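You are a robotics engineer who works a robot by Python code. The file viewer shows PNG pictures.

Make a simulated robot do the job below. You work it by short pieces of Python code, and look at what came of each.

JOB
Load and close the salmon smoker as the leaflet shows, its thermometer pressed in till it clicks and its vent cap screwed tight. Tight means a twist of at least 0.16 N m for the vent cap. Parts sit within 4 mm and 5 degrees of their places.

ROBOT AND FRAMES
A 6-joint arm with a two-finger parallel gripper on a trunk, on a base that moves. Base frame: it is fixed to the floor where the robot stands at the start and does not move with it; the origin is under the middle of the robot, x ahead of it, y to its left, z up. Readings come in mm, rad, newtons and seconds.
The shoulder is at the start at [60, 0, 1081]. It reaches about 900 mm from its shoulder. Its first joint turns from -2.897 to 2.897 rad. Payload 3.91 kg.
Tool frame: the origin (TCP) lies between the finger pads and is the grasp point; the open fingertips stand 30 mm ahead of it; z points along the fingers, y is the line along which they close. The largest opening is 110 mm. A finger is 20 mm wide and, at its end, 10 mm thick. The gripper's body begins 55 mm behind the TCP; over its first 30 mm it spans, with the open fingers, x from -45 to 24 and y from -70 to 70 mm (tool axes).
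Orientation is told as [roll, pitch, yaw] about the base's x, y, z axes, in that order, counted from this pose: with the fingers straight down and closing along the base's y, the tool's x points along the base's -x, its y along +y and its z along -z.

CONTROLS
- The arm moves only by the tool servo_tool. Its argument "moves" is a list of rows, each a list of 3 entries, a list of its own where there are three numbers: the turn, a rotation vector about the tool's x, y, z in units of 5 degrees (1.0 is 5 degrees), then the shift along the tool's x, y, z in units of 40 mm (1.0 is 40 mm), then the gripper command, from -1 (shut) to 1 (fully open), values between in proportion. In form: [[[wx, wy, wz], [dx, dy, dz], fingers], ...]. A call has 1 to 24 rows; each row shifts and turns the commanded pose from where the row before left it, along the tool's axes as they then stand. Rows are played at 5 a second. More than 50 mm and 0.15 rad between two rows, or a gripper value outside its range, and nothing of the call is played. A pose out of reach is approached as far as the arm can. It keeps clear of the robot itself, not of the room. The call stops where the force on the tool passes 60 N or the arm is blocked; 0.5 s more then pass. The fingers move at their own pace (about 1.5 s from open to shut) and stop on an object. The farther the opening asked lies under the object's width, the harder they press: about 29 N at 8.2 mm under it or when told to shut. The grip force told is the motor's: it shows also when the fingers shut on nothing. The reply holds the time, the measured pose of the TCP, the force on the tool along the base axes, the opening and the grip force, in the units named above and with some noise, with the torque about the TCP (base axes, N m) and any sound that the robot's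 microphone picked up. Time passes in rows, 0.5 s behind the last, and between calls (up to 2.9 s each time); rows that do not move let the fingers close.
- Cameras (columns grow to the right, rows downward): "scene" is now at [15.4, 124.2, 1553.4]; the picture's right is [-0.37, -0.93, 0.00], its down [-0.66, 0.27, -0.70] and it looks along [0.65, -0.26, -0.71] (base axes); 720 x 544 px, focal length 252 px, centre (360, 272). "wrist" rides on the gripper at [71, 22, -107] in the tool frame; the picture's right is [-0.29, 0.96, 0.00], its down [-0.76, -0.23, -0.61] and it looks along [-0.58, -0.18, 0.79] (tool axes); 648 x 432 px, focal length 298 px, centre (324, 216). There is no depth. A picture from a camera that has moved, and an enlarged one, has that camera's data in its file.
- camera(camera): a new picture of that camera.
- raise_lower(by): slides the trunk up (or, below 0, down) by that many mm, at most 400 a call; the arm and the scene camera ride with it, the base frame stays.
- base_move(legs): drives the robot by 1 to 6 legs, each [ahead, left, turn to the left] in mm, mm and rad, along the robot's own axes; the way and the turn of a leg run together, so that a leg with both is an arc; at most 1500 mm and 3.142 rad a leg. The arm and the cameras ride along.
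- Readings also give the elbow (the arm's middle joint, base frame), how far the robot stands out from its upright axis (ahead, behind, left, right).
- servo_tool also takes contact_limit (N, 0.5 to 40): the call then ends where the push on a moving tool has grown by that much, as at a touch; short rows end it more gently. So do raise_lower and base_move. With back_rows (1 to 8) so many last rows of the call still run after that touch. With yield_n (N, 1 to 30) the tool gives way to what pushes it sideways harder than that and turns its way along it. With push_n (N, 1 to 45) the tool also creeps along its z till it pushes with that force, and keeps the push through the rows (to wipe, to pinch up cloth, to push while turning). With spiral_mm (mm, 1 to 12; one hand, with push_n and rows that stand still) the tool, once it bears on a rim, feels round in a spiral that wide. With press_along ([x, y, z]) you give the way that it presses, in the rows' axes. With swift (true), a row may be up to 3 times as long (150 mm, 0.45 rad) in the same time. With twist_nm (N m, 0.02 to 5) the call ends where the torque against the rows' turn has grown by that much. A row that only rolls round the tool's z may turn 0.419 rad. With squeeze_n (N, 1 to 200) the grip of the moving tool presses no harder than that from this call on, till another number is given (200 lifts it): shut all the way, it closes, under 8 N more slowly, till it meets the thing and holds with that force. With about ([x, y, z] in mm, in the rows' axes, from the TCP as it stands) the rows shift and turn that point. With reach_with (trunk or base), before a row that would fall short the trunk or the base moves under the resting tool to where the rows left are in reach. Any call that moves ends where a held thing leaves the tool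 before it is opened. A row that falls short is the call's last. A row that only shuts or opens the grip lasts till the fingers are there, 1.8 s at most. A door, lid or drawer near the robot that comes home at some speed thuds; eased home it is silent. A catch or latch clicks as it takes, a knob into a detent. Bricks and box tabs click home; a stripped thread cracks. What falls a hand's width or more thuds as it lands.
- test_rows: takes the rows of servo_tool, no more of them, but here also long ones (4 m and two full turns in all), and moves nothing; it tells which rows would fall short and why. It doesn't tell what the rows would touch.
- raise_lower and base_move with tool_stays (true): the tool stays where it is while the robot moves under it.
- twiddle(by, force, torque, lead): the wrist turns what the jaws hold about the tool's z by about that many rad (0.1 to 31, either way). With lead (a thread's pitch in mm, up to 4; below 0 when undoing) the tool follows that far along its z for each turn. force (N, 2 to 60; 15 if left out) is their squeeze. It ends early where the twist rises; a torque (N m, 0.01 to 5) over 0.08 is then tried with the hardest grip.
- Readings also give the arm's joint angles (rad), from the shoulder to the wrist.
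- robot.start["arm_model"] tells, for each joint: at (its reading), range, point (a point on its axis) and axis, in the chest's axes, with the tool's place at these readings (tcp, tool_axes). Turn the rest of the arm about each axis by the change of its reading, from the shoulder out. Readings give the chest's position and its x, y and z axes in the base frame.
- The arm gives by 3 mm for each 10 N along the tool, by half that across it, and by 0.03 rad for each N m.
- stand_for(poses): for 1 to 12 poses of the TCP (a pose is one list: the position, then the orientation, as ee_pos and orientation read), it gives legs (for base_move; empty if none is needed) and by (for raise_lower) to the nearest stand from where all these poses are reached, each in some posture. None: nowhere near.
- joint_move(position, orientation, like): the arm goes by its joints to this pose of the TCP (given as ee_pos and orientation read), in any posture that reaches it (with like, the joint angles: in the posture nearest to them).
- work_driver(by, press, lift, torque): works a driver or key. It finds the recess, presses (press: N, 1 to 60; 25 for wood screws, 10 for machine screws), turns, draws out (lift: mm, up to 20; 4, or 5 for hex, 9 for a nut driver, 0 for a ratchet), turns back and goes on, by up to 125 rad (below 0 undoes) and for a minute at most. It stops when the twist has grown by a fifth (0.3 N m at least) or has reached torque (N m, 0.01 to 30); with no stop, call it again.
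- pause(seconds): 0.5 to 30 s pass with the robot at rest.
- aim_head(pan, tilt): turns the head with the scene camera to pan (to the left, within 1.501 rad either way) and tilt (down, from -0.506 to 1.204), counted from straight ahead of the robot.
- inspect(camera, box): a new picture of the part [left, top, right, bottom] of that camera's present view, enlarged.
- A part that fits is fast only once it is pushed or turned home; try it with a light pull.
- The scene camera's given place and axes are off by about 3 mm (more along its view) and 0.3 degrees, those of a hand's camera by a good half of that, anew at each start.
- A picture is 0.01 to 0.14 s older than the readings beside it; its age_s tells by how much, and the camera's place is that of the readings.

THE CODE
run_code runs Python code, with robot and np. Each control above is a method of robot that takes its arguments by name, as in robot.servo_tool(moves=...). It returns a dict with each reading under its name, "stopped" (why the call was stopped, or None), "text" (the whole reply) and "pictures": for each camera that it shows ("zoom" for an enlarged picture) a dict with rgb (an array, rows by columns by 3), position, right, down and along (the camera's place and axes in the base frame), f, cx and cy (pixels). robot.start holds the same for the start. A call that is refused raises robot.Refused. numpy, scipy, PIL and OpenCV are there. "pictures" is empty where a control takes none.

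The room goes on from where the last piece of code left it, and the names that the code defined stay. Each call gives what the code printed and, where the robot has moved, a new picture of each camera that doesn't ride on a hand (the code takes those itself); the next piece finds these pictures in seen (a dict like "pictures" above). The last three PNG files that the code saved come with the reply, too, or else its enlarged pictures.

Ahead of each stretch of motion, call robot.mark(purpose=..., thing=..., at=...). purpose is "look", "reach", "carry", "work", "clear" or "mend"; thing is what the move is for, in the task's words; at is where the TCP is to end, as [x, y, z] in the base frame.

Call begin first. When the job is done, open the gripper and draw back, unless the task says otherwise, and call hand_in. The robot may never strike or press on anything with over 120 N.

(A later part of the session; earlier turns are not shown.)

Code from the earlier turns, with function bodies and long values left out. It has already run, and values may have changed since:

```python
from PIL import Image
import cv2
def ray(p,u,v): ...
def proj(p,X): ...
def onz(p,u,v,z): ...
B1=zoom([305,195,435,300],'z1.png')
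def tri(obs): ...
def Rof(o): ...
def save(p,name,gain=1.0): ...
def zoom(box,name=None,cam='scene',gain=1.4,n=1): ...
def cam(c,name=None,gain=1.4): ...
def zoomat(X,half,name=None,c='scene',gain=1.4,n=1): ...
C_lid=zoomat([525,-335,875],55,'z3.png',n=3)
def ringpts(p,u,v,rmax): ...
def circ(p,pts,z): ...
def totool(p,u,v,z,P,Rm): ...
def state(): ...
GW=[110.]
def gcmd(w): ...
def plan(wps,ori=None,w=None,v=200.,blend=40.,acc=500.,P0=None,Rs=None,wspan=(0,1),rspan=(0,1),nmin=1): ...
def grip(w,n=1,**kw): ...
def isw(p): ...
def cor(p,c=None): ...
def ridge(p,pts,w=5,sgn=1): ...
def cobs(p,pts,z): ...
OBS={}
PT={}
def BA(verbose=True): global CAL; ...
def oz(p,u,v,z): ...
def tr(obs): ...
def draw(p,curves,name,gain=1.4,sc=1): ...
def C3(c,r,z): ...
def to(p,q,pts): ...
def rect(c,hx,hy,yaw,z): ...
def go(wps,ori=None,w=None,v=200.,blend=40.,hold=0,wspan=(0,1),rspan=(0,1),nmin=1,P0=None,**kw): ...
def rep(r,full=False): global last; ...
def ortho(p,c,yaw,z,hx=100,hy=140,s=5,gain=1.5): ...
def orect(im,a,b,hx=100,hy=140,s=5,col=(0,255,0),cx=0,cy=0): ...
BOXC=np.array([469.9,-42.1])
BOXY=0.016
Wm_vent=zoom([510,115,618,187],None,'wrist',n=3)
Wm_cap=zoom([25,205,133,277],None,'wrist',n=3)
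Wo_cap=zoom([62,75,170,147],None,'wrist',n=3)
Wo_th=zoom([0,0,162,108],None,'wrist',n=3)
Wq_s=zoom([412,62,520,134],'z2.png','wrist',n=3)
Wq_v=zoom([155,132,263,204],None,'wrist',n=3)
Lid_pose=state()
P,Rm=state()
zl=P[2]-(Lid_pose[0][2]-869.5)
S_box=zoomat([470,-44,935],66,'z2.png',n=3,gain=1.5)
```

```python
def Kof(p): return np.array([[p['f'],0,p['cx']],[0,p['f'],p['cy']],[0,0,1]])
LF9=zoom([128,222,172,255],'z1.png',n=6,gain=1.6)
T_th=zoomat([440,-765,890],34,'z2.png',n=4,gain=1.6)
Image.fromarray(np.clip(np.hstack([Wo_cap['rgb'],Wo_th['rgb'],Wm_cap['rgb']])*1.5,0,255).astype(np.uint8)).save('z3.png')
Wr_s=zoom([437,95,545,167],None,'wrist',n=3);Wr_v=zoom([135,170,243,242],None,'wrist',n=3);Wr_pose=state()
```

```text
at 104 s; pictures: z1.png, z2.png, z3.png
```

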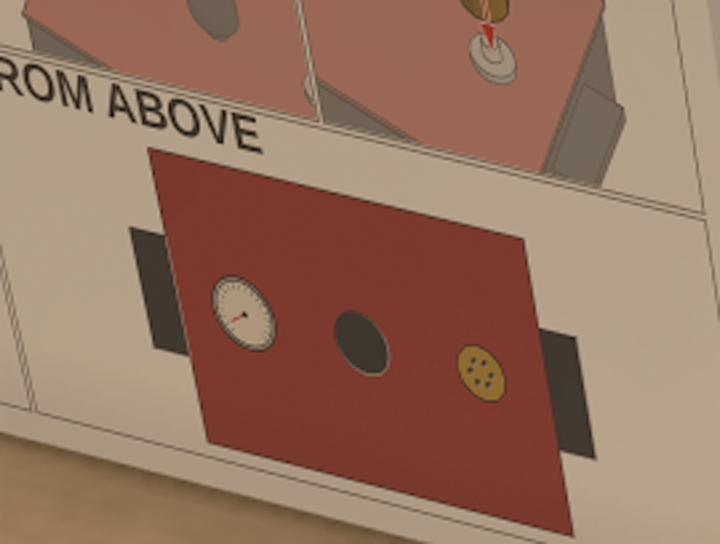

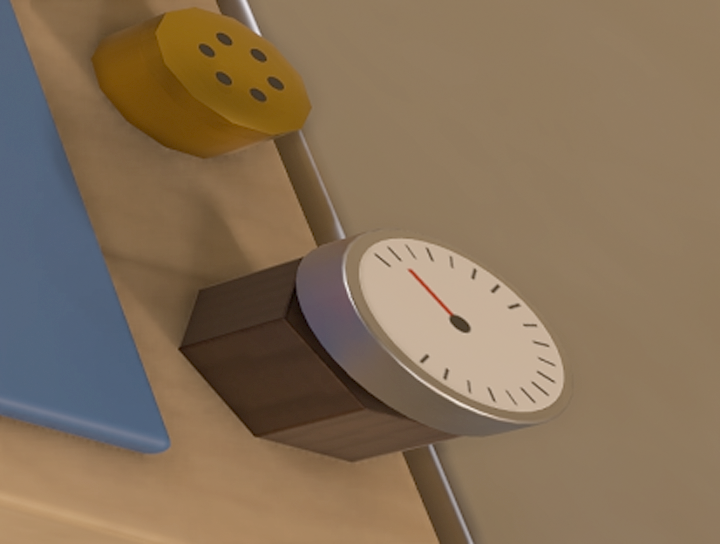

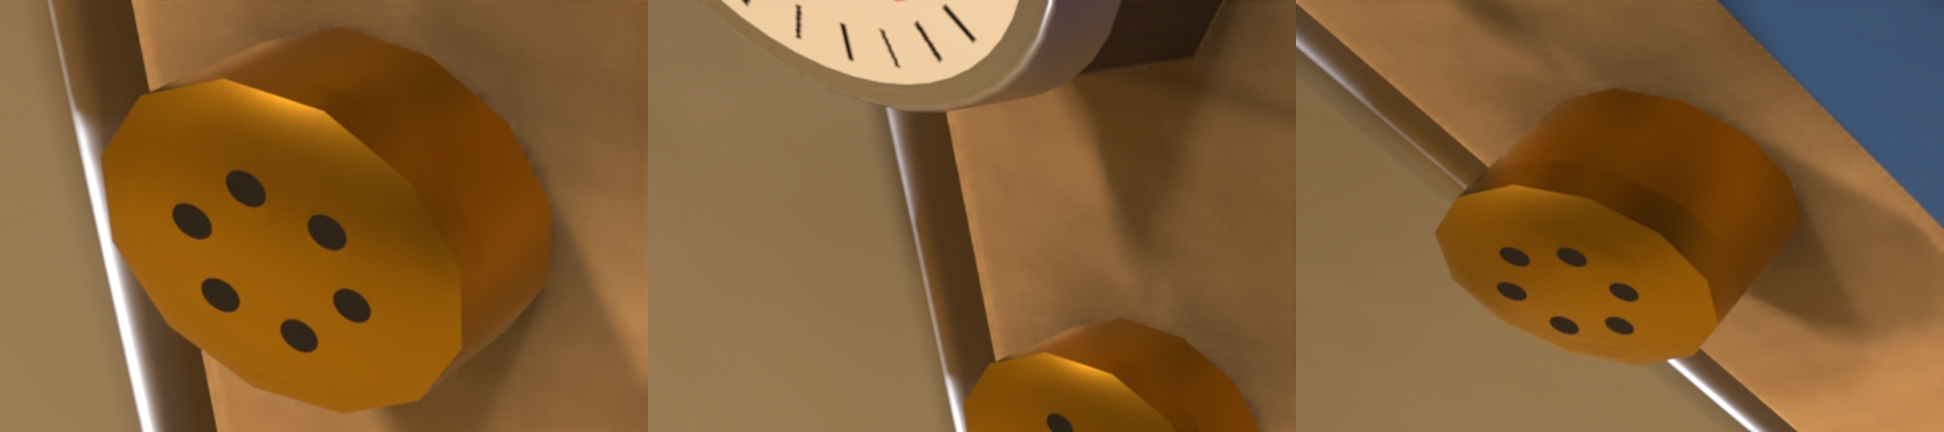

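```python
def centre(p,pts,z): 
    X=np.mean([onz(p,u,v,z) for u,v in pts],0);return (p,*proj(p,X))
OBS['cap']=[centre(T_th,[(207,50),(224,39),(258,55),(275,83),(258,95),(224,78)],878),(B1,466,133),
 centre(Wo_cap,[(245,188),(327,232),(351,305),(299,336),(220,295),(192,221)],878),
 centre(Wm_cap,[(u-1296,v) for u,v in[(1514,256),(1571,257),(1623,292),(1619,326),(1564,325),(1511,291)]],878)]
OBS['th']=[(T_th,460,324),(B1,537,137)]
OBS['tick0']=[(T_th,382,259.5),(Wo_th,959-648,24)]
OBS['sock0']=[(C_lid,194,226),(Wq_s,324,236)]
OBS['vent']=[(C_lid,564,310),(B1,179,321),(Wq_v,938-648,276),(Wm_vent,1696-1296,289)]
BA()
print('cap verts',[oz(Wo_cap,u,v,PT['cap'][2])[:2]-PT['cap'][:2] for u,v in[(101,157),(140,96),(224,79),(325,111),(413,185),(461,272),(462,349),(420,400),(343,412)]])
print([np.degrees(np.arctan2(*(oz(Wo_cap,u,v,PT['cap'][2])[:2]-PT['cap'][:2])[::-1])).round(1) for u,v in[(101,157),(140,96),(224,79),(325,111),(413,185),(461,272),(462,349),(420,400),(343,412)]])
d=oz(T_th,409,269,PT['th'][2])-PT['th'];print('needle',d,np.degrees(np.arctan2(d[1],d[0])))
Mh=cv2.getPerspectiveTransform(np.float32([[148,147],[524,239],[574,537],[208,442]]),np.float32([[0,0],[2500,0],[2500,1700],[0,1700]]))
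im=cv2.warpPerspective(LF9['rgb'],Mh,(2500,1700),flags=cv2.INTER_CUBIC)[550:1151,150:751]
Image.fromarray(np.hstack([np.clip(im*1.8,0,255).astype(np.uint8),ortho(T_th,PT['th'],0,PT['th'][2],30,30,10)])).save('z1.png')
c=PT['th']
draw(T_th,[C3(c,21,c[2]),C3(c,21,c[2]-14),C3(c,20,859),C3(PT['cap'],15,PT['cap'][2]),C3(PT['cap'],15,859)],'z2.png')
```

```text
ringL [467.8   9.8 873.3] [0.2 0.2 0.2]
ringR [471.2 -94.7 870.9] [0.7 0.8 0.9 0.7]
cupA [ 664.6 -245.3  879.5] [0.4 0.5 0.2]
cupB [ 657.6 -369.8  879.3] [0.8 0.2 0.9]
lidFL [ 599.6 -210.4  868.5] [0.2 0.1 0.2]
lidFR [ 602.1 -460.6  868.4] [0.9 0.9 0.2 0.3]
lidNR [ 435.2 -464.4  865.6] [0.8 0.6 1.2]
boxNL [386.4  78.1 950. ] [0.5 0.4 0.8]
boxNR [ 392.4 -165.7  943.4] [0.8 0.8 0.7]
boxFL [549.2  80.4 945.8] [0.8 0.9 1.2]
boxFR [ 552.6 -162.   945.6] [1.7 0.5 1.9]
gFR [693.7 -46.9 871.6] [0.8 1.5 1.1]
gNL [645.  187.8 870. ] [0.8 0.7 1.4]
gtop [669.6  70.7 895.1] [0.2 0.2 0.1 0.1]
vent [ 516.8 -416.6  886.2] [0.6 0.5 0.2 0.2]
th [ 421.7 -768.4  900.3] [0.1 0.2]
cap [ 489.  -764.7  877.8] [1.2 0.6 1.5 0.7]
knob [ 516.9 -336.8  899.8] [0.7 0.8 0. ]
cupA2 [468.4   8.7 905.8] [0.1 0.3]
pin [ 651.1 -629.4  903.3] [1.3 1.6 1. ]
trayFL [ 723.9 -509.5  870. ] [3.1 0.9 1.8]
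trayNR [ 576.7 -745.3  871.1] [0.4 0.4]
tick0 [ 428.6 -752.   905.9] [2.6 1. ]
sock0 [ 512.9 -256.2  885.6] [1.2 0.4]
hand [1.2 1.5 1.4 1.5 0.8 0.8 2.4 1.6 0.2 2.6 1.8 1.7 0.4] [-0.   0.2  0.2] [-7.  -0.5  3.   0.3 -1.1  2.8 -1.6  0.6 -3.5  0.9  0.9 -2. ]
cap verts [array([ -6.9, -13.7]), array([-13.8,  -9.2]), array([-17.5,  -1.6]), array([-17.1,   6.8]), array([-12.2,  13.8]), array([-4.8, 17.4]), array([ 3.4, 16.9]), array([10.2, 12.4]), array([13.8,  4.8])]
[np.float64(-116.7), np.float64(-146.3), np.float64(-174.7), np.float64(158.4), np.float64(131.6), np.float64(105.3), np.float64(78.6), np.float64(50.4), np.float64(19.1)]
needle [10.6  6.1  0. ] 30.12409358702298
at 104 s; pictures: z1.png, z2.png
```

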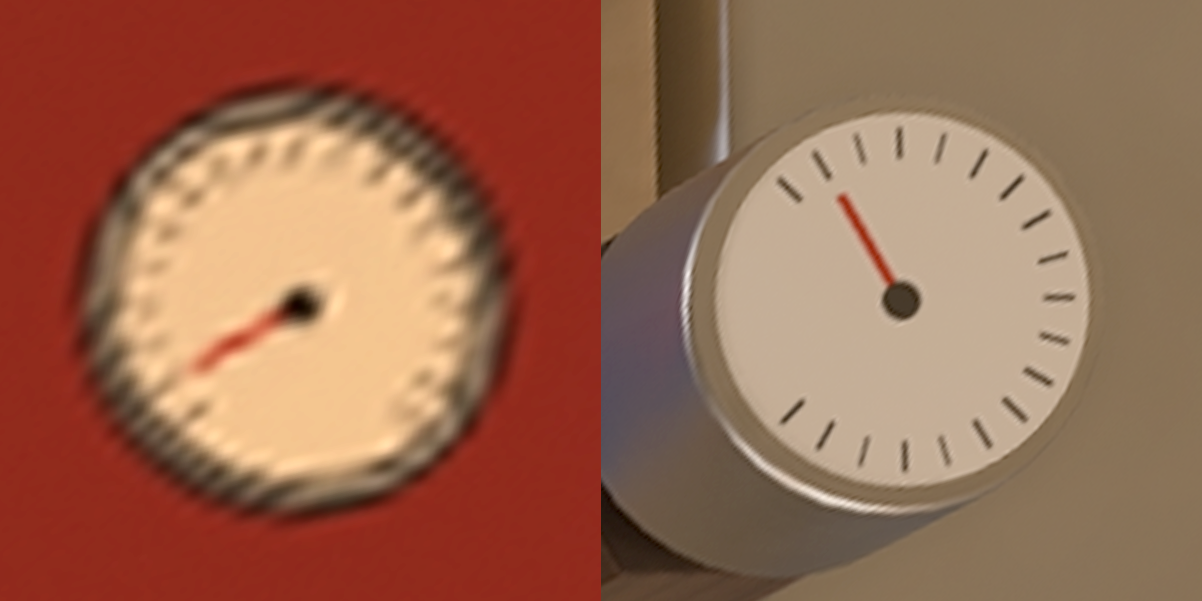

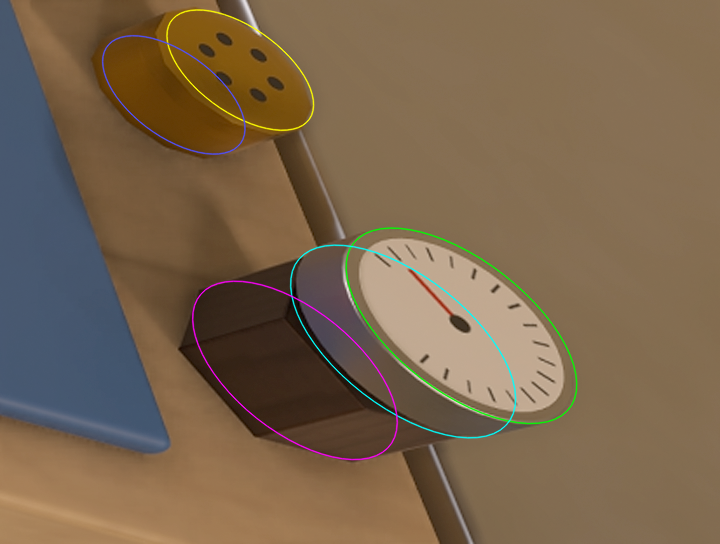

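```python
c=oz(T_th,460,324,905);print(c)
for u,v in[(199,290),(180,348),(257,435),(352,461)]:
    d=oz(T_th,u,v,860)-c;print(d[:2],np.hypot(*d[:2]),np.degrees(np.arctan2(d[1],d[0])))
robot.mark(purpose='clear',thing='lid',at=[469,-42,1040])
GW[0]=52
rep(robot.servo_tool(moves=[[[0,0,0],[0,0,-2.5/40],-1],[[0,0,0],[0,0,0],gcmd(52)]]))
robot.mark(purpose='reach',thing='thermometer',at=[419,-764,922])
go([[469,-42.3,1055],[419,-764,1030],[419,-764,952]],[0,0,-1.58],64,blend=[30,50],rspan=(.08,.92),v=235)
Ws=cam('wrist','w.png');Ws_pose=state()
Ws_c=zoom([255,95,399,191],'z2.png','wrist',n=3)
U_box=zoomat([470,-44,935],66,None,n=3,gain=1.5)
U_s=zoomat([468,38,965],15,None,n=4);U_v=zoomat([471,-122,965],15,None,n=4)
Image.fromarray(orect(ortho(U_box,BOXC,BOXY,952.5),85,125)).save('z1.png')
```

```text
[ 419.  -763.6  905. ]
[16.3 11.3] 19.837400000874766 34.565872918888395
[-0.4 20.6] 20.586154215475077 91.07159250663508
[-17.4  10.2] 20.195556752474438 149.52892974519938
[-17.4  -9. ] 19.61100599191965 -152.70808725875764
time: 104.6 | ee_pos: [468.9, -41.8, 986.9] | orientation: [-0.005, -0.001, 0.019] | force: [0.1, -0.4, -0.1] | torque: [0.0, -0.03, 0.03] | grip_width: 52.4 | grip_force: 0.1
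time: 109.9 | ee_pos: [417.3, -763.6, 949.3] | orientation: [-0.004, 0.004, -1.58] | force: [-0.4, 0.4, 0.3] | torque: [0.01, 0.02, 0.0] | grip_width: 64.0 | grip_force: 0.0
at 110 s; pictures: scene, w.png, z2.png, z1.png
```

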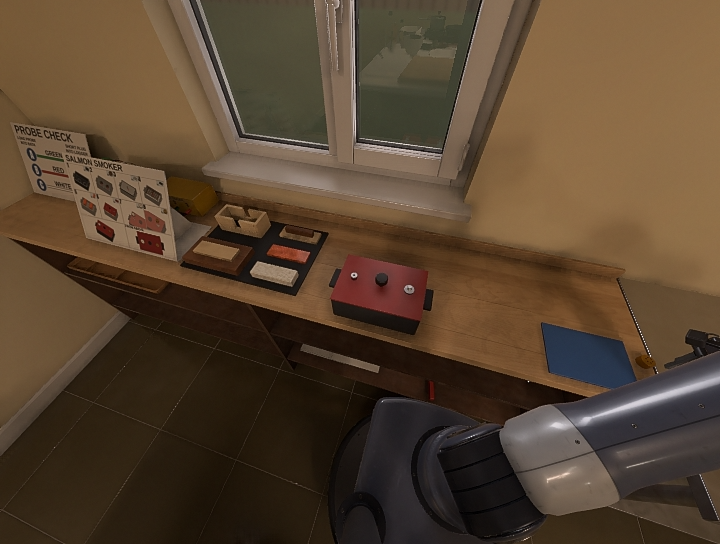

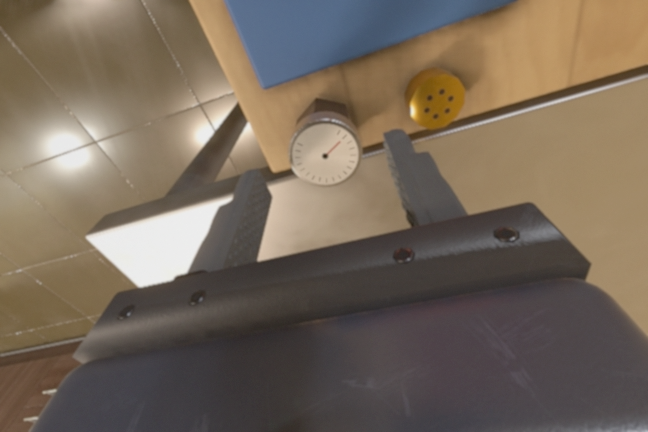

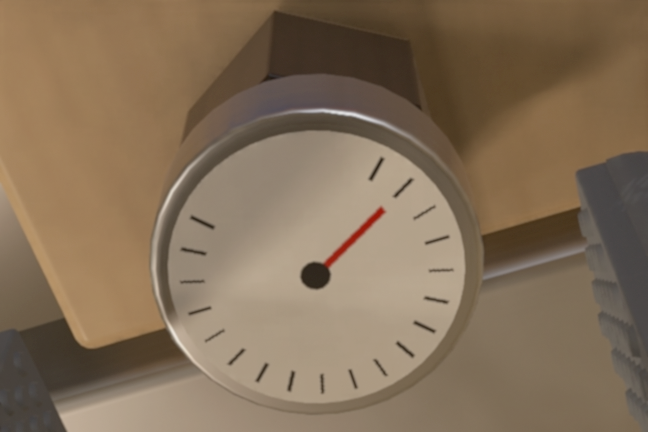

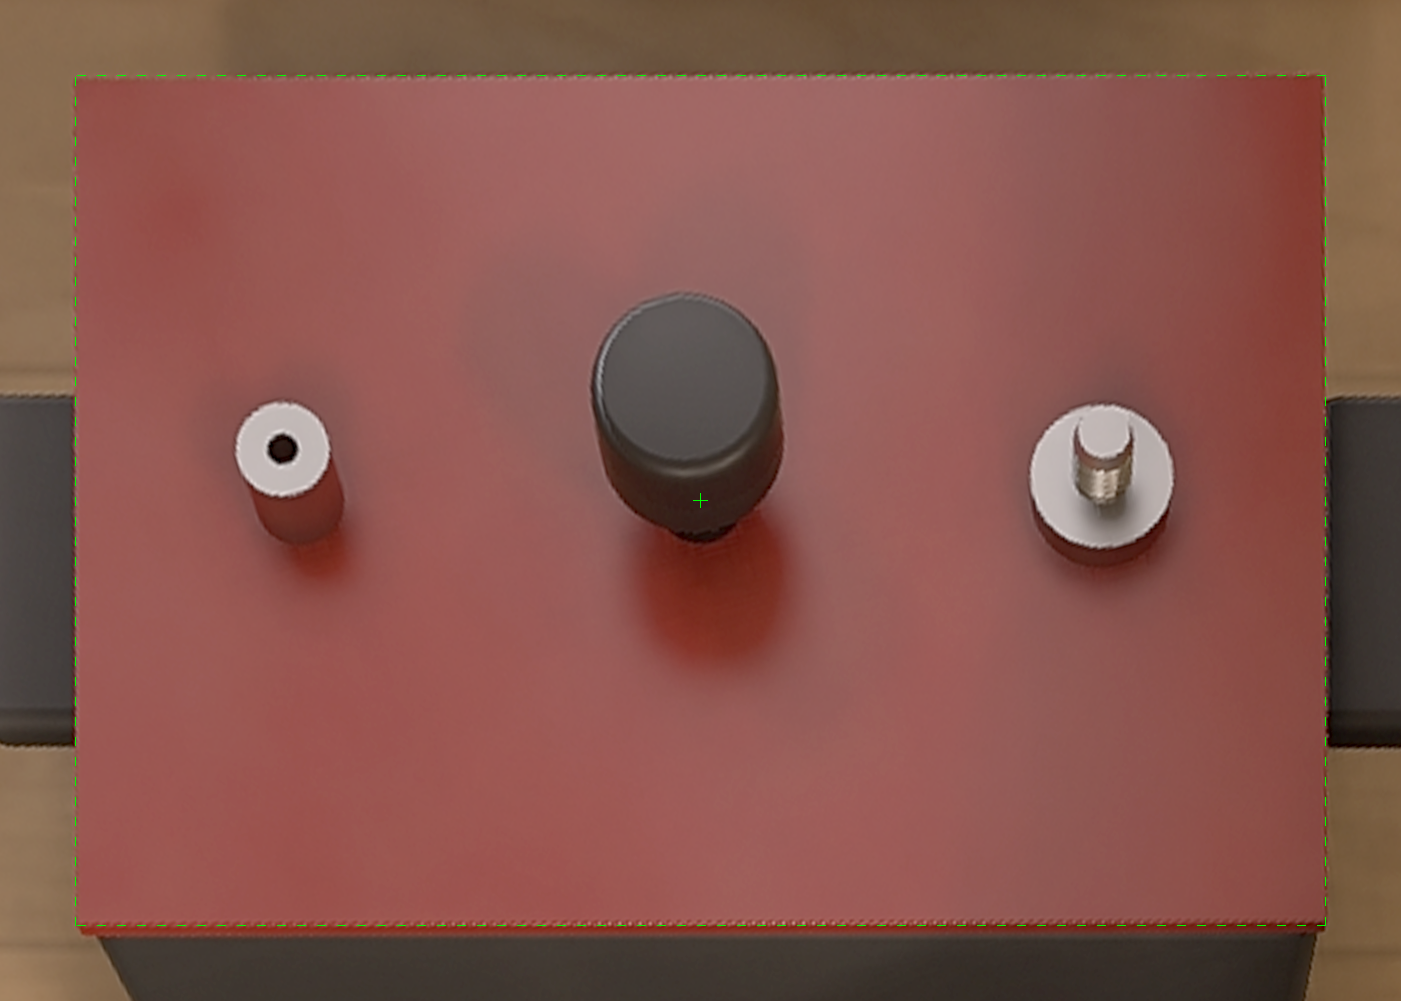

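```python
Ws_cap=zoom([382,63,490,135],'z2.png','wrist',n=3)
print(tr([(T_th,460,324),(Ws_c,315.5,275)]),tr([(T_th,382,259.5),(Wo_th,311,24),(Ws_c,376,169)]))
for z in(903,905,907):print(oz(Ws_c,315.5,275,z),circ(cor(Ws_c),[(166,265),(315,130),(465,265),(320,403),(210,170),(425,365)],z),circ(cor(T_th),[(359,275),(405,238),(564,380),(525,412),(500,285),(425,372)],z))
```

```text
(array([ 418.2, -762.6,  906.2]), array([0.2, 0.2])) (array([ 428.9, -751.6,  906.3]), array([0.7, 0.6, 0.2]))
[ 417.7 -764.3  903. ] [ 417.7 -764.5   19. ] [ 420.1 -765.6   18.5]
[ 417.9 -763.3  905. ] [ 418.  -763.5   18.7] [ 418.9 -763.5   18.4]
[ 418.2 -762.4  907. ] [ 418.3 -762.6   18.5] [ 417.8 -761.4   18.4]
at 110 s; pictures: z2.png
```

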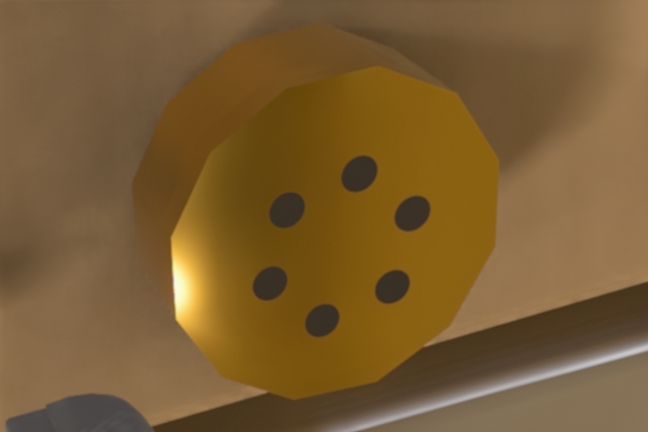

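```python
go([[418.0,-762.8,942],[418.0,-762.8,920]],[0,0,-1.58],v=80,blend=3)
grip(0,squeeze_n=200);Th_pose=state()
Wt_c=zoom([255,115,399,211],'z1.png','wrist',n=2)
robot.mark(purpose='carry',thing='thermometer',at=[468.5,38,993])
P,_=state()
go([[P[0],P[1],985]],None,v=100)
Wt=cam('wrist','w.png')
V_th=zoomat([418,-763,950],45,'z2.png',n=2,gain=1.6)
```

```text
time: 110.7 | ee_pos: [416.8, -763.6, 921.3] | orientation: [-0.005, 0.004, -1.58] | force: [0.4, 0.2, 0.4] | torque: [0.03, -0.02, -0.02] | grip_width: 64.0 | grip_force: 0.0
time: 111.9 | ee_pos: [416.9, -763.5, 921.6] | orientation: [0.003, 0.003, -1.579] | force: [-0.1, -0.3, -0.9] | mean force: [0.08, 0.16, -0.25] | torque: [0.01, 0.01, 0.0] | grip_width: 40.8 | grip_force: 28.3
time: 113.4 | ee_pos: [418.1, -763.3, 984.7] | orientation: [0.003, 0.003, -1.579] | force: [-0.1, 0.1, -0.1] | torque: [0.01, -0.02, -0.01] | grip_width: 40.8 | grip_force: 29.3
at 113 s; pictures: scene, z1.png, w.png, z2.png
```

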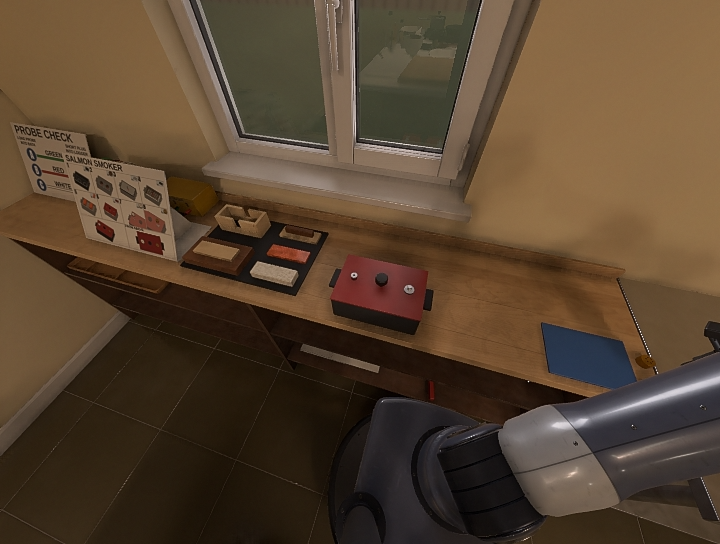

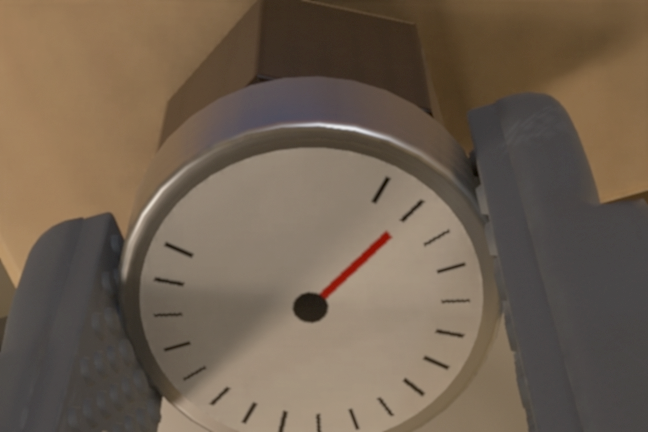

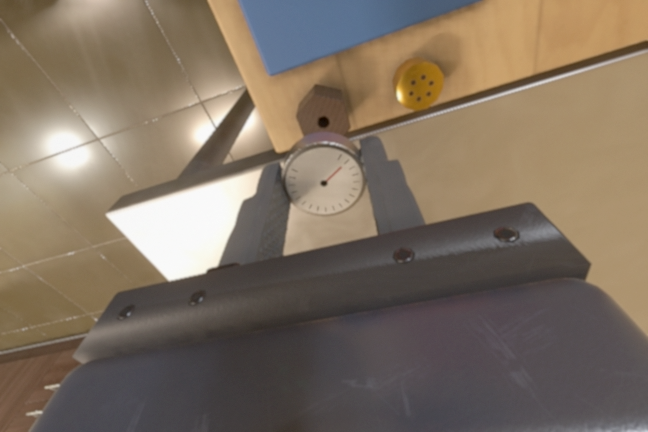

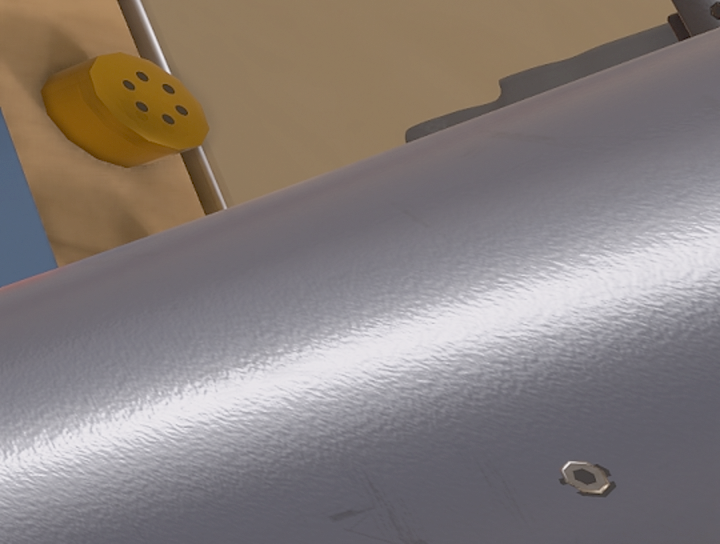

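```python
def blob(p,X,r,dark=True):
    u,v=proj(cor(p),X) if len(X)==3 else X
    g=p['rgb'].astype(float).max(2);yy,xx=np.mgrid[:g.shape[0],:g.shape[1]]+.5
    for i in range(4):
        m=np.hypot(xx-u,yy-v)<r;lo,hi=np.percentile(g[m],[3,85]);w=np.clip(((lo+hi)/2-g)/(hi-lo)*3+.5,0,1)*m
        u,v=(w*xx).sum()/w.sum(),(w*yy).sum()/w.sum()
    return (p,u,v)
os1=blob(U_s,[468.5,37.8,967],45);os2=blob(Wr_s,(327,219),70)
print(os1[1:],os2[1:],tr([os1,os2]),oz(*os1,967),oz(*os2,967),Wr_pose[0])
go([[424,-690,1065],[468.5,37.8,1072],[468.5,37.8,1036]],[0,0,BOXY],blend=[50,18],rspan=(.05,.9),v=235)
Wu=cam('wrist','w.png')
Wu_c=zoom([255,115,399,211],'z1.png','wrist',n=3)
V_s=zoomat([468.5,38,1000],26,'z2.png',n=3,gain=1.5)
```

```text
(np.float64(365.00667931388824), np.float64(278.29500722185094)) (np.float64(329.06049035544845), np.float64(222.15714320560468)) (array([468.8,  38.8, 960.1]), array([2.9, 2.9])) [460.8  35.2 967. ] [467.7  37.9 967. ] [468.9 -42.3 991. ]
time: 118.7 | ee_pos: [469.3, 36.3, 1035.4] | orientation: [0.001, -0.002, 0.014] | force: [0.7, 0.2, 0.1] | torque: [0.0, -0.03, -0.01] | grip_width: 40.8 | grip_force: 29.1
at 119 s; pictures: scene, w.png, z1.png, z2.png
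```

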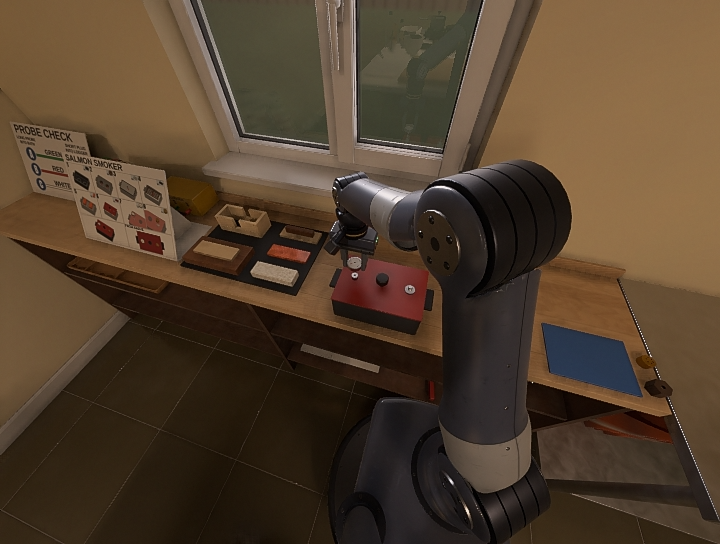

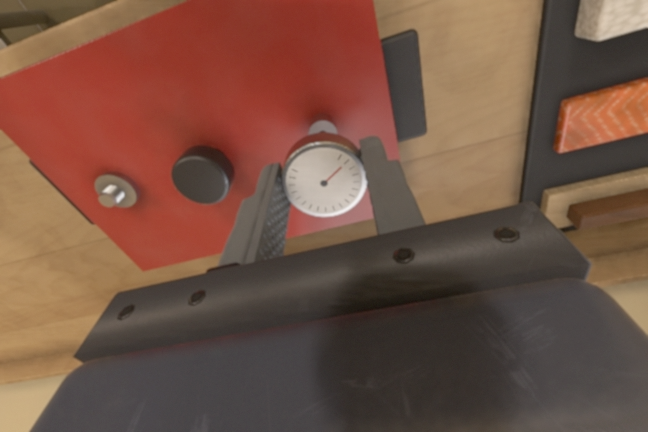

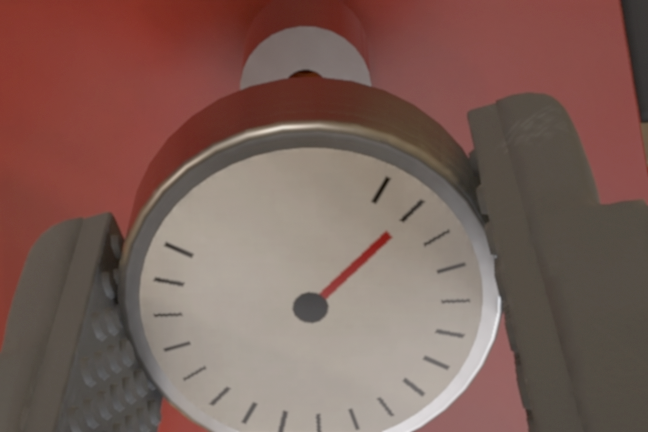

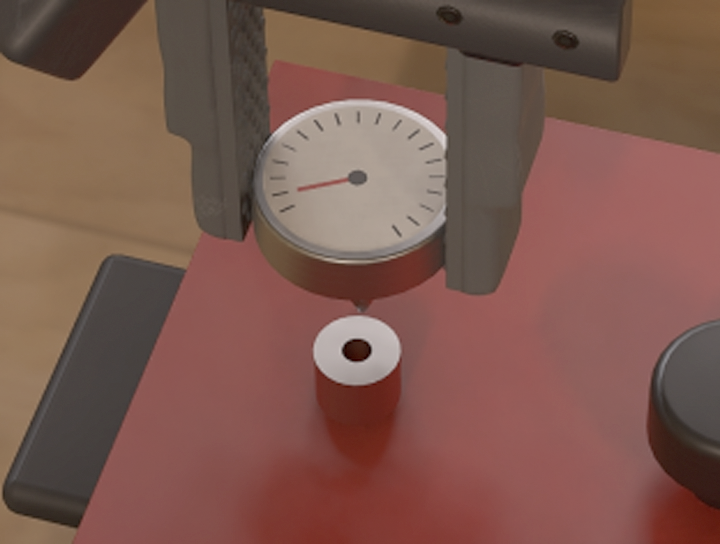

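```python
print('dial',tr([(V_s,357.3,177.5),(Wu_c,310,307)]),oz(V_s,357.3,177.5,1020),oz(Wu_c,310,307,1020))
for z in(966,967,968):print('hole',oz(V_s,356.7,349.7,z),circ(cor(Wu_c),[(240,86),(250,57),(275,34),(305,26),(338,34),(362,57),(371,85)],z))
for z in(976,978,980):print('tip',oz(V_s,361,313,z))
d=oz(Wu_c,389,234,1020)-oz(Wu_c,310,307,1020);print('needle',np.degrees(np.arctan2(d[1],d[0])))
d=oz(Wu_c,382,190,1020)-oz(Wu_c,179,249,1020);print('gap',np.degrees(np.arctan2(d[1],d[0])))
```

```text
dial (array([ 472.1,   38.2, 1018.1]), array([0.1, 0.1])) [ 470.8   37.7 1020. ] [ 470.9   38.5 1020. ]
hole [469.3  38.3 966. ] [469.2  38.3   9. ]
hole [468.6  38.1 967. ] [468.8  38.5   8.9]
hole [467.9  37.8 968. ] [468.4  38.6   8.9]
tip [471.4  37.9 976. ]
tip [469.9  37.4 978. ]
tip [468.5  36.9 980. ]
needle 121.2035538171879
gap 91.99908371239688
at 119 s; pictures: none, as the robot has not moved
```

```python
robot.mark(purpose='work',thing='thermometer',at=[467.1,36.7,995])
go([[467.0,36.7,1033],[467.0,36.7,993]],None,v=20,blend=1,contact_limit=5)
Wu_c=zoom([255,115,399,211],'z1.png','wrist',n=2)
V_s=zoomat([468.5,38,1000],26,'z2.png',n=3,gain=1.5)
```

```text
time: 121.1 | ee_pos: [466.9, 36.9, 1008.0] | orientation: [-0.001, 0.0, 0.015] | force: [0.4, 0.0, -2.6] | torque: [0.05, 0.0, -0.02] | grip_width: 40.8 | grip_force: 28.6 | stopped in row 10: the force on the tool changed by as much as was asked; the commanded pose now lies on the row's line, as far along as the tool got
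at 121 s; pictures: scene, z1.png, z2.png
```

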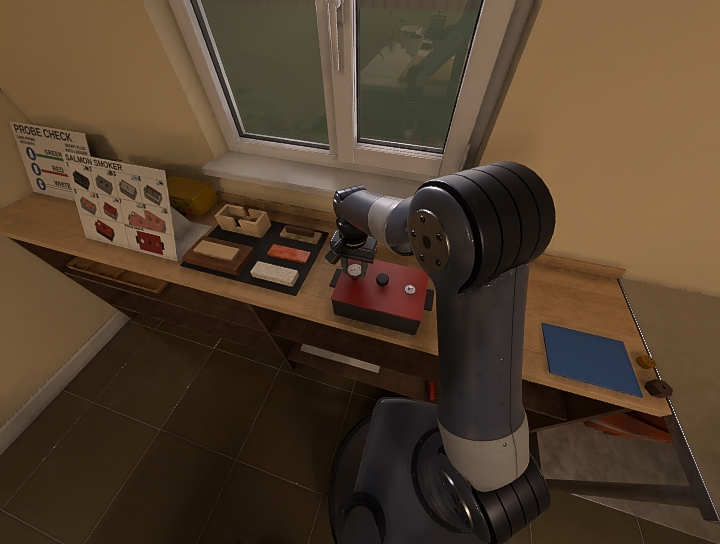

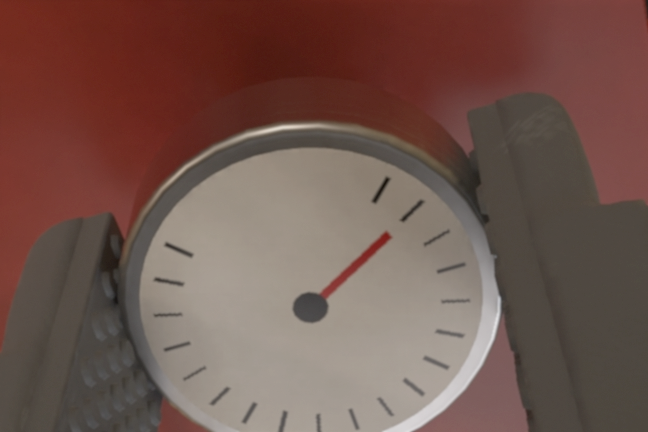

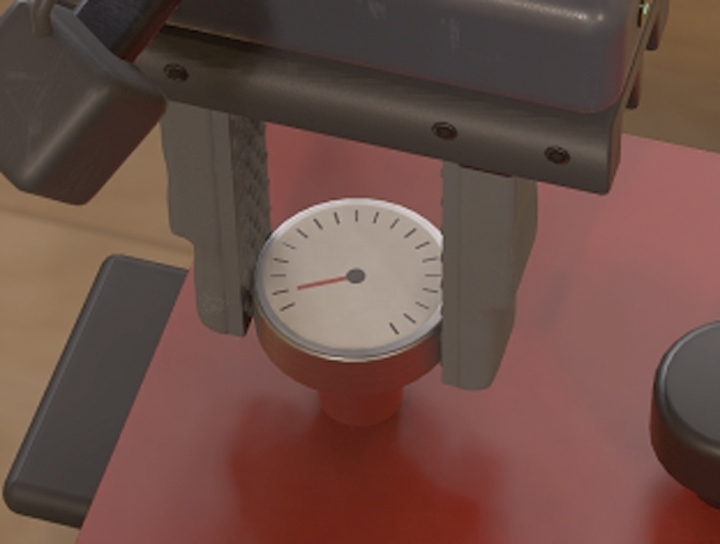

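```python
r=rep(robot.servo_tool(moves=[[[0,0,0],[0,0,0],-1]]*10,push_n=22))
Wu_c=zoom([255,115,399,211],'z1.png','wrist',n=2)
V_s=zoomat([468.5,38,1000],26,'z2.png',n=3,gain=1.5)
```

```text
time: 123.2 | ee_pos: [465.5, 38.1, 1001.7] | orientation: [0.003, -0.002, 0.014] | force: [-3.8, -3.1, 20.3] | mean force: [-2.89, -2.55, 14.85] | torque: [-0.07, 0.16, -0.03] | grip_width: 40.8 | grip_force: 28.6 | heard: snap
at 123 s; pictures: scene, z1.png, z2.png
```

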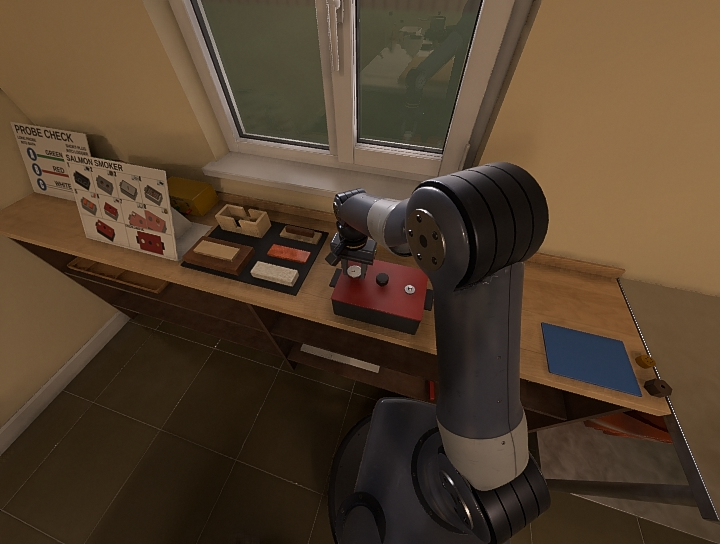

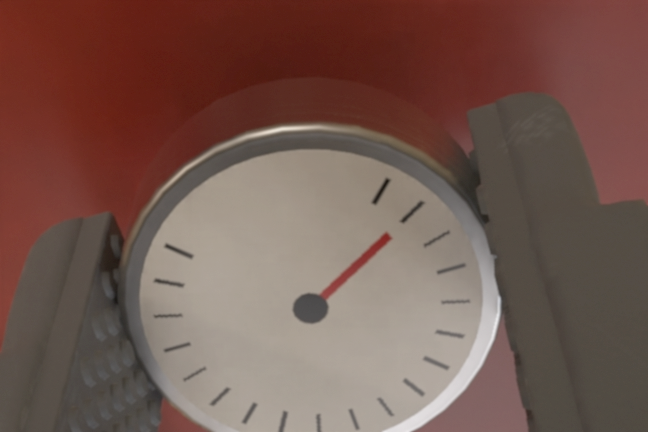

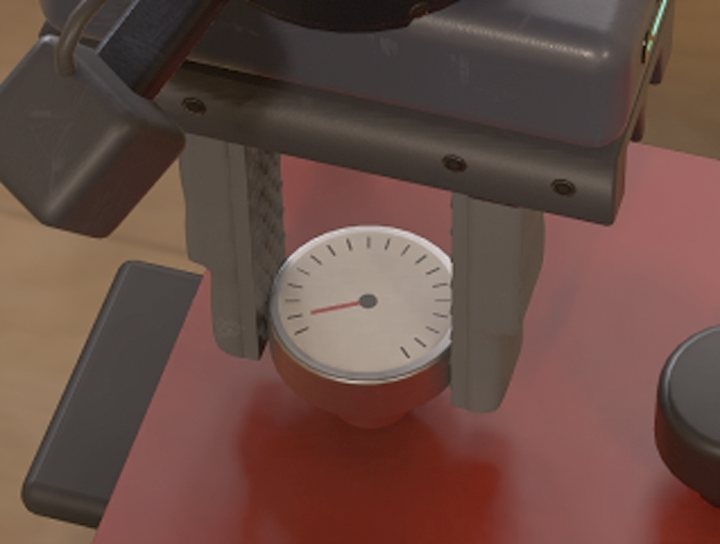

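```python
rows=[[[0,0,0],[0.25/40,-0.15/40,-2.0/40],-1]]*4+[[[0,0,0],[0,0,0],-1]]*2
r=rep(robot.servo_tool(moves=rows))
V_s2=zoomat([468.5,38,1000],26,'z2.png',n=3,gain=1.5)
print(oz(V_s,368,301,986))
```

```text
time: 124.5 | ee_pos: [465.5, 38.1, 1001.7] | orientation: [0.001, -0.002, 0.014] | force: [-0.4, -1.3, 4.4] | mean force: [-1.05, -0.83, 4.58] | torque: [-0.01, 0.01, 0.01] | grip_width: 40.8 | grip_force: 29.6
[467.7  37.6 986. ]
at 125 s; pictures: scene, z2.png
```

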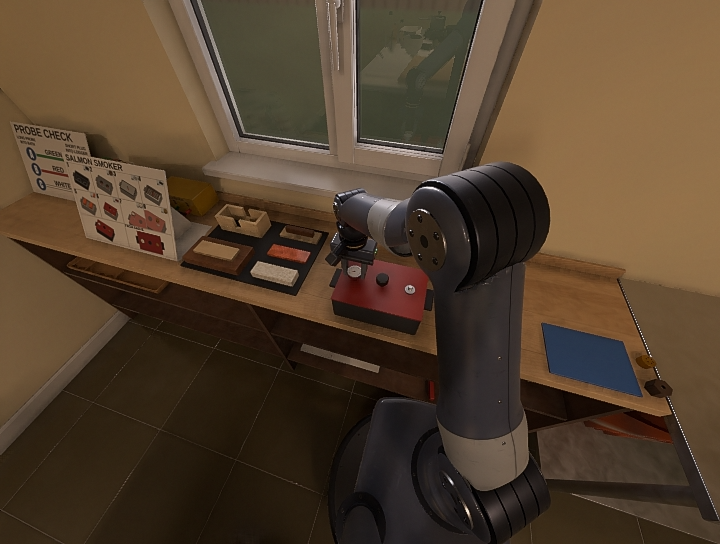

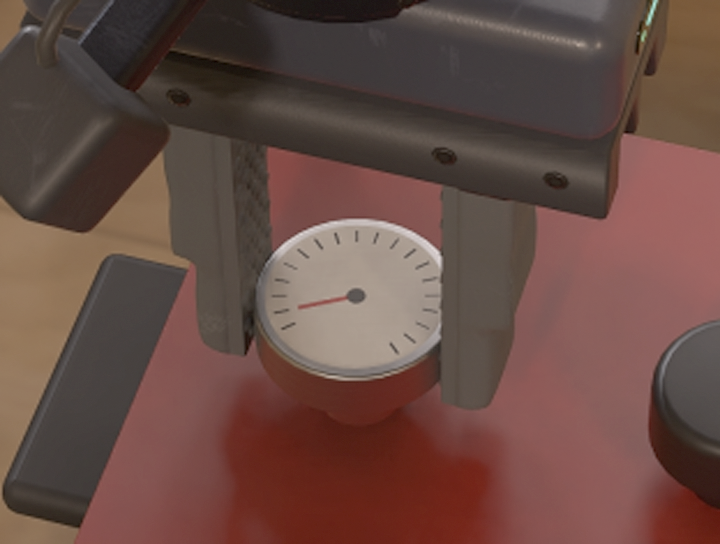

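```python
rows=[[[0,0,0],[0,-0.1/40,-1.9/40],-1]]*2+[[[0,0,0],[0,0,0],-1]]*2
r=rep(robot.servo_tool(moves=rows))
V_s2=zoomat([468.5,38,1000],26,'z2.png',n=3,gain=1.5)
# the cap, for the next step
oc=centre(Ws_cap,[(359,173),(412,213),(392,286),(322,320),(270,283),(287,210)],878)
print(tr([oc,OBS['cap'][0]]),tr([oc]+OBS['cap']))
V=[(171,238),(211,150),(287,88),(378,67),(457,93),(499,160),(496,246),(451,328),(378,382),(296,399),(220,376),(176,320)]
Q=np.array([oz(Ws_cap,u,v,880) for u,v in V]);cc=Q.mean(0);d=Q-cc
print(cc,np.hypot(d[:,0],d[:,1]),np.degrees(np.arctan2(d[:,1],d[:,0])))
print('cap base',tr([(Ws_cap,132,185),(Ws_cap,132,185.1)]) if 0 else '', [ (z,oz(Ws_cap,132,186,z)[:2]-Q[0,:2]) for z in(858,860,862)])
```

```text
time: 125.4 | ee_pos: [466.3, 37.2, 1000.8] | orientation: [0.001, -0.002, 0.015] | force: [-0.2, 0.2, -3.8] | mean force: [0.6, 1.0, -3.79] | torque: [0.04, -0.02, 0.0] | grip_width: 40.8 | grip_force: 29.1
(array([ 487.6, -762.4,  880.9]), array([0.3, 0.3])) (array([ 488.5, -763.5,  879. ]), array([0.5, 0.6, 0.7, 0.7, 0.2]))
[ 487.1 -762.1  880. ] [15.9 16.  15.8 15.7 15.9 15.8 15.9 16.  16.  15.8 15.9 16. ] [ 161.6  130.8  101.3   71.2   41.2   11.5  -18.6  -48.9  -78.3 -108.1
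 -139.7 -168.6]
cap base  [(858, array([ 0.6, -1.3])), (860, array([ 0.2, -0.6])), (862, array([-0.1,  0. ]))]
at 125 s; pictures: scene, z2.png
```

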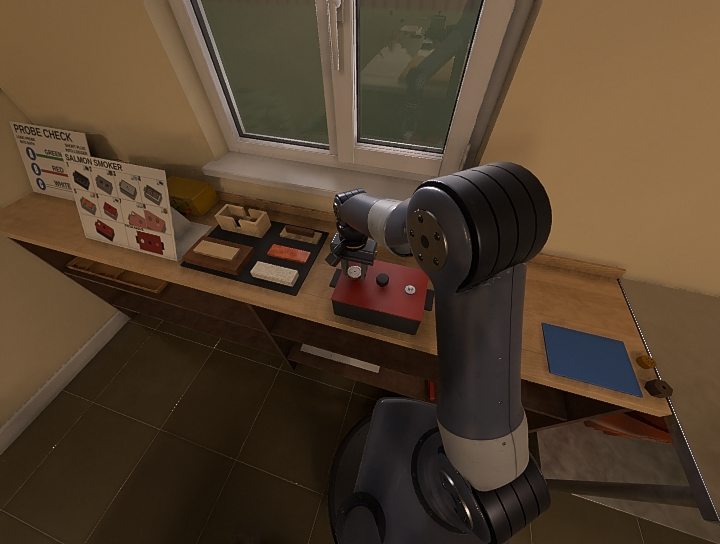

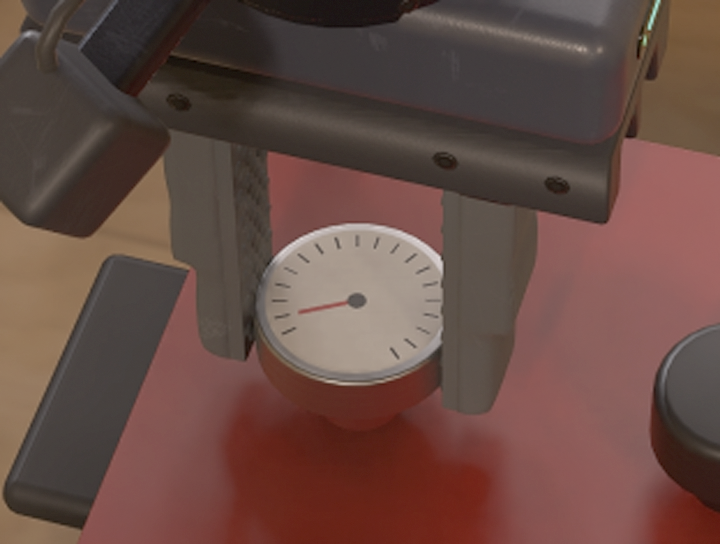

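```python
robot.mark(purpose='clear',thing='thermometer',at=[467,37,1050])
grip(54)
robot.mark(purpose='reach',thing='vent cap',at=[487.5,-762.4,895])
go([[466.5,37,1058],[487.5,-762.4,1030],[487.5,-762.4,932]],[0,0,1.508],50,blend=[25,50],rspan=(.08,.9),wspan=(.2,1),v=235)
Wv=cam('wrist','w.png')
Wv_c=zoom([255,95,399,191],'z2.png','wrist',n=3)
X_box=zoomat([470,-44,945],66,'z1.png',n=3,gain=1.5)
X_v=zoomat([471,-122,965],15,'z3.png',n=4)
```

```text
time: 126.0 | ee_pos: [466.6, 35.6, 1001.6] | orientation: [0.001, 0.0, 0.014] | force: [0.5, 0.0, 0.2] | mean force: [-0.1, 0.22, -1.42] | torque: [-0.01, 0.01, -0.02] | grip_width: 54.4 | grip_force: 0.0
time: 131.7 | ee_pos: [487.9, -761.3, 934.2] | orientation: [-0.003, -0.001, 1.51] | force: [0.1, 0.1, 0.9] | torque: [-0.03, 0.02, 0.0] | grip_width: 50.4 | grip_force: 0.0
at 132 s; pictures: scene, z2.png, z1.png, z3.png
```

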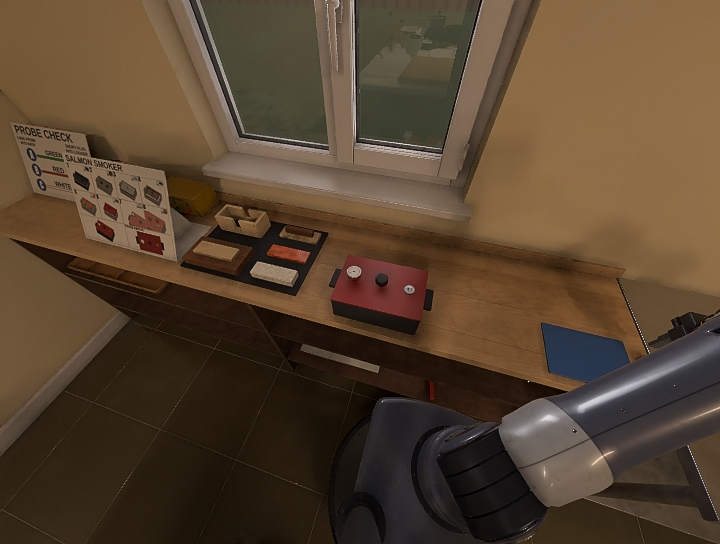

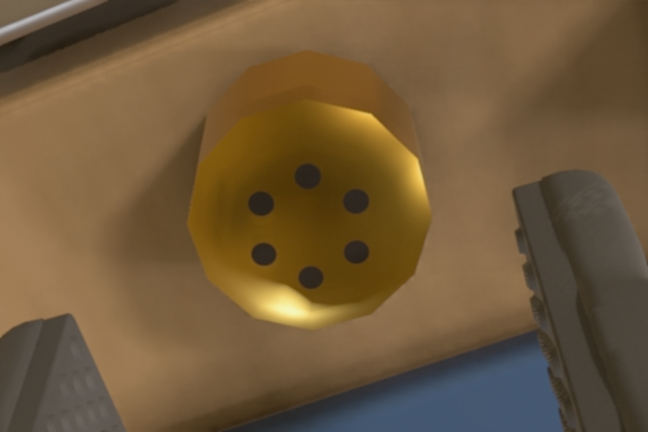

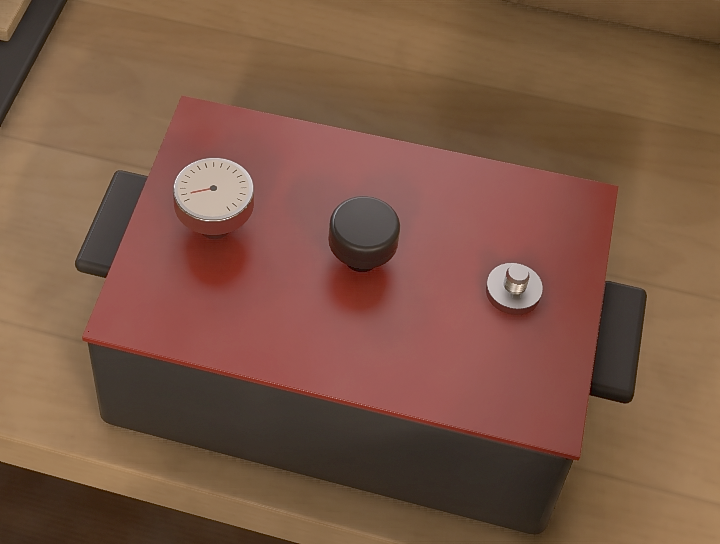

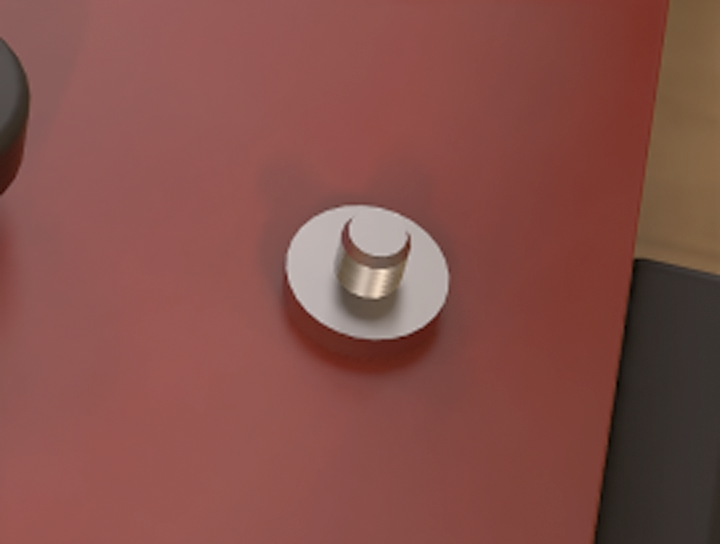

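```python
ov=centre(Wv_c,[(307,176),(356,201),(356,251),(311,277),(264,254),(261,203)],880)
print(tr([ov,oc]),tr([ov,OBS['cap'][0]]),oz(*ov,880))
for z in(858,860,862):print(z,oz(Wv_c,306,49,z)-oz(Wv_c,305,99,880))
print('flange',circ(cor(X_v),[(286,265),(360,205),(449,278),(375,339),(310,316),(425,230)],958),'stud top',[oz(X_v,378,233,z) for z in(969,970,971)])
Image.fromarray(orect(ortho(X_box,BOXC,BOXY,952.5),85,125)).save('z1.png')
```

```text
(array([ 487.3, -762.6,  880.7]), array([0.2, 0.2])) (array([ 487.5, -762.5,  880.7]), array([0.5, 0.5])) [ 487.2 -762.4  880. ]
858 [  0.3   0.8 -22. ]
860 [  0.1   0.2 -20. ]
862 [ -0.1  -0.3 -18. ]
flange [ 471.9 -122.7   14.1] stud top [array([ 472.5, -122.8,  969. ]), array([ 471.8, -122.8,  970. ]), array([ 471.1, -122.8,  971. ])]
at 132 s; pictures: z1.png
```

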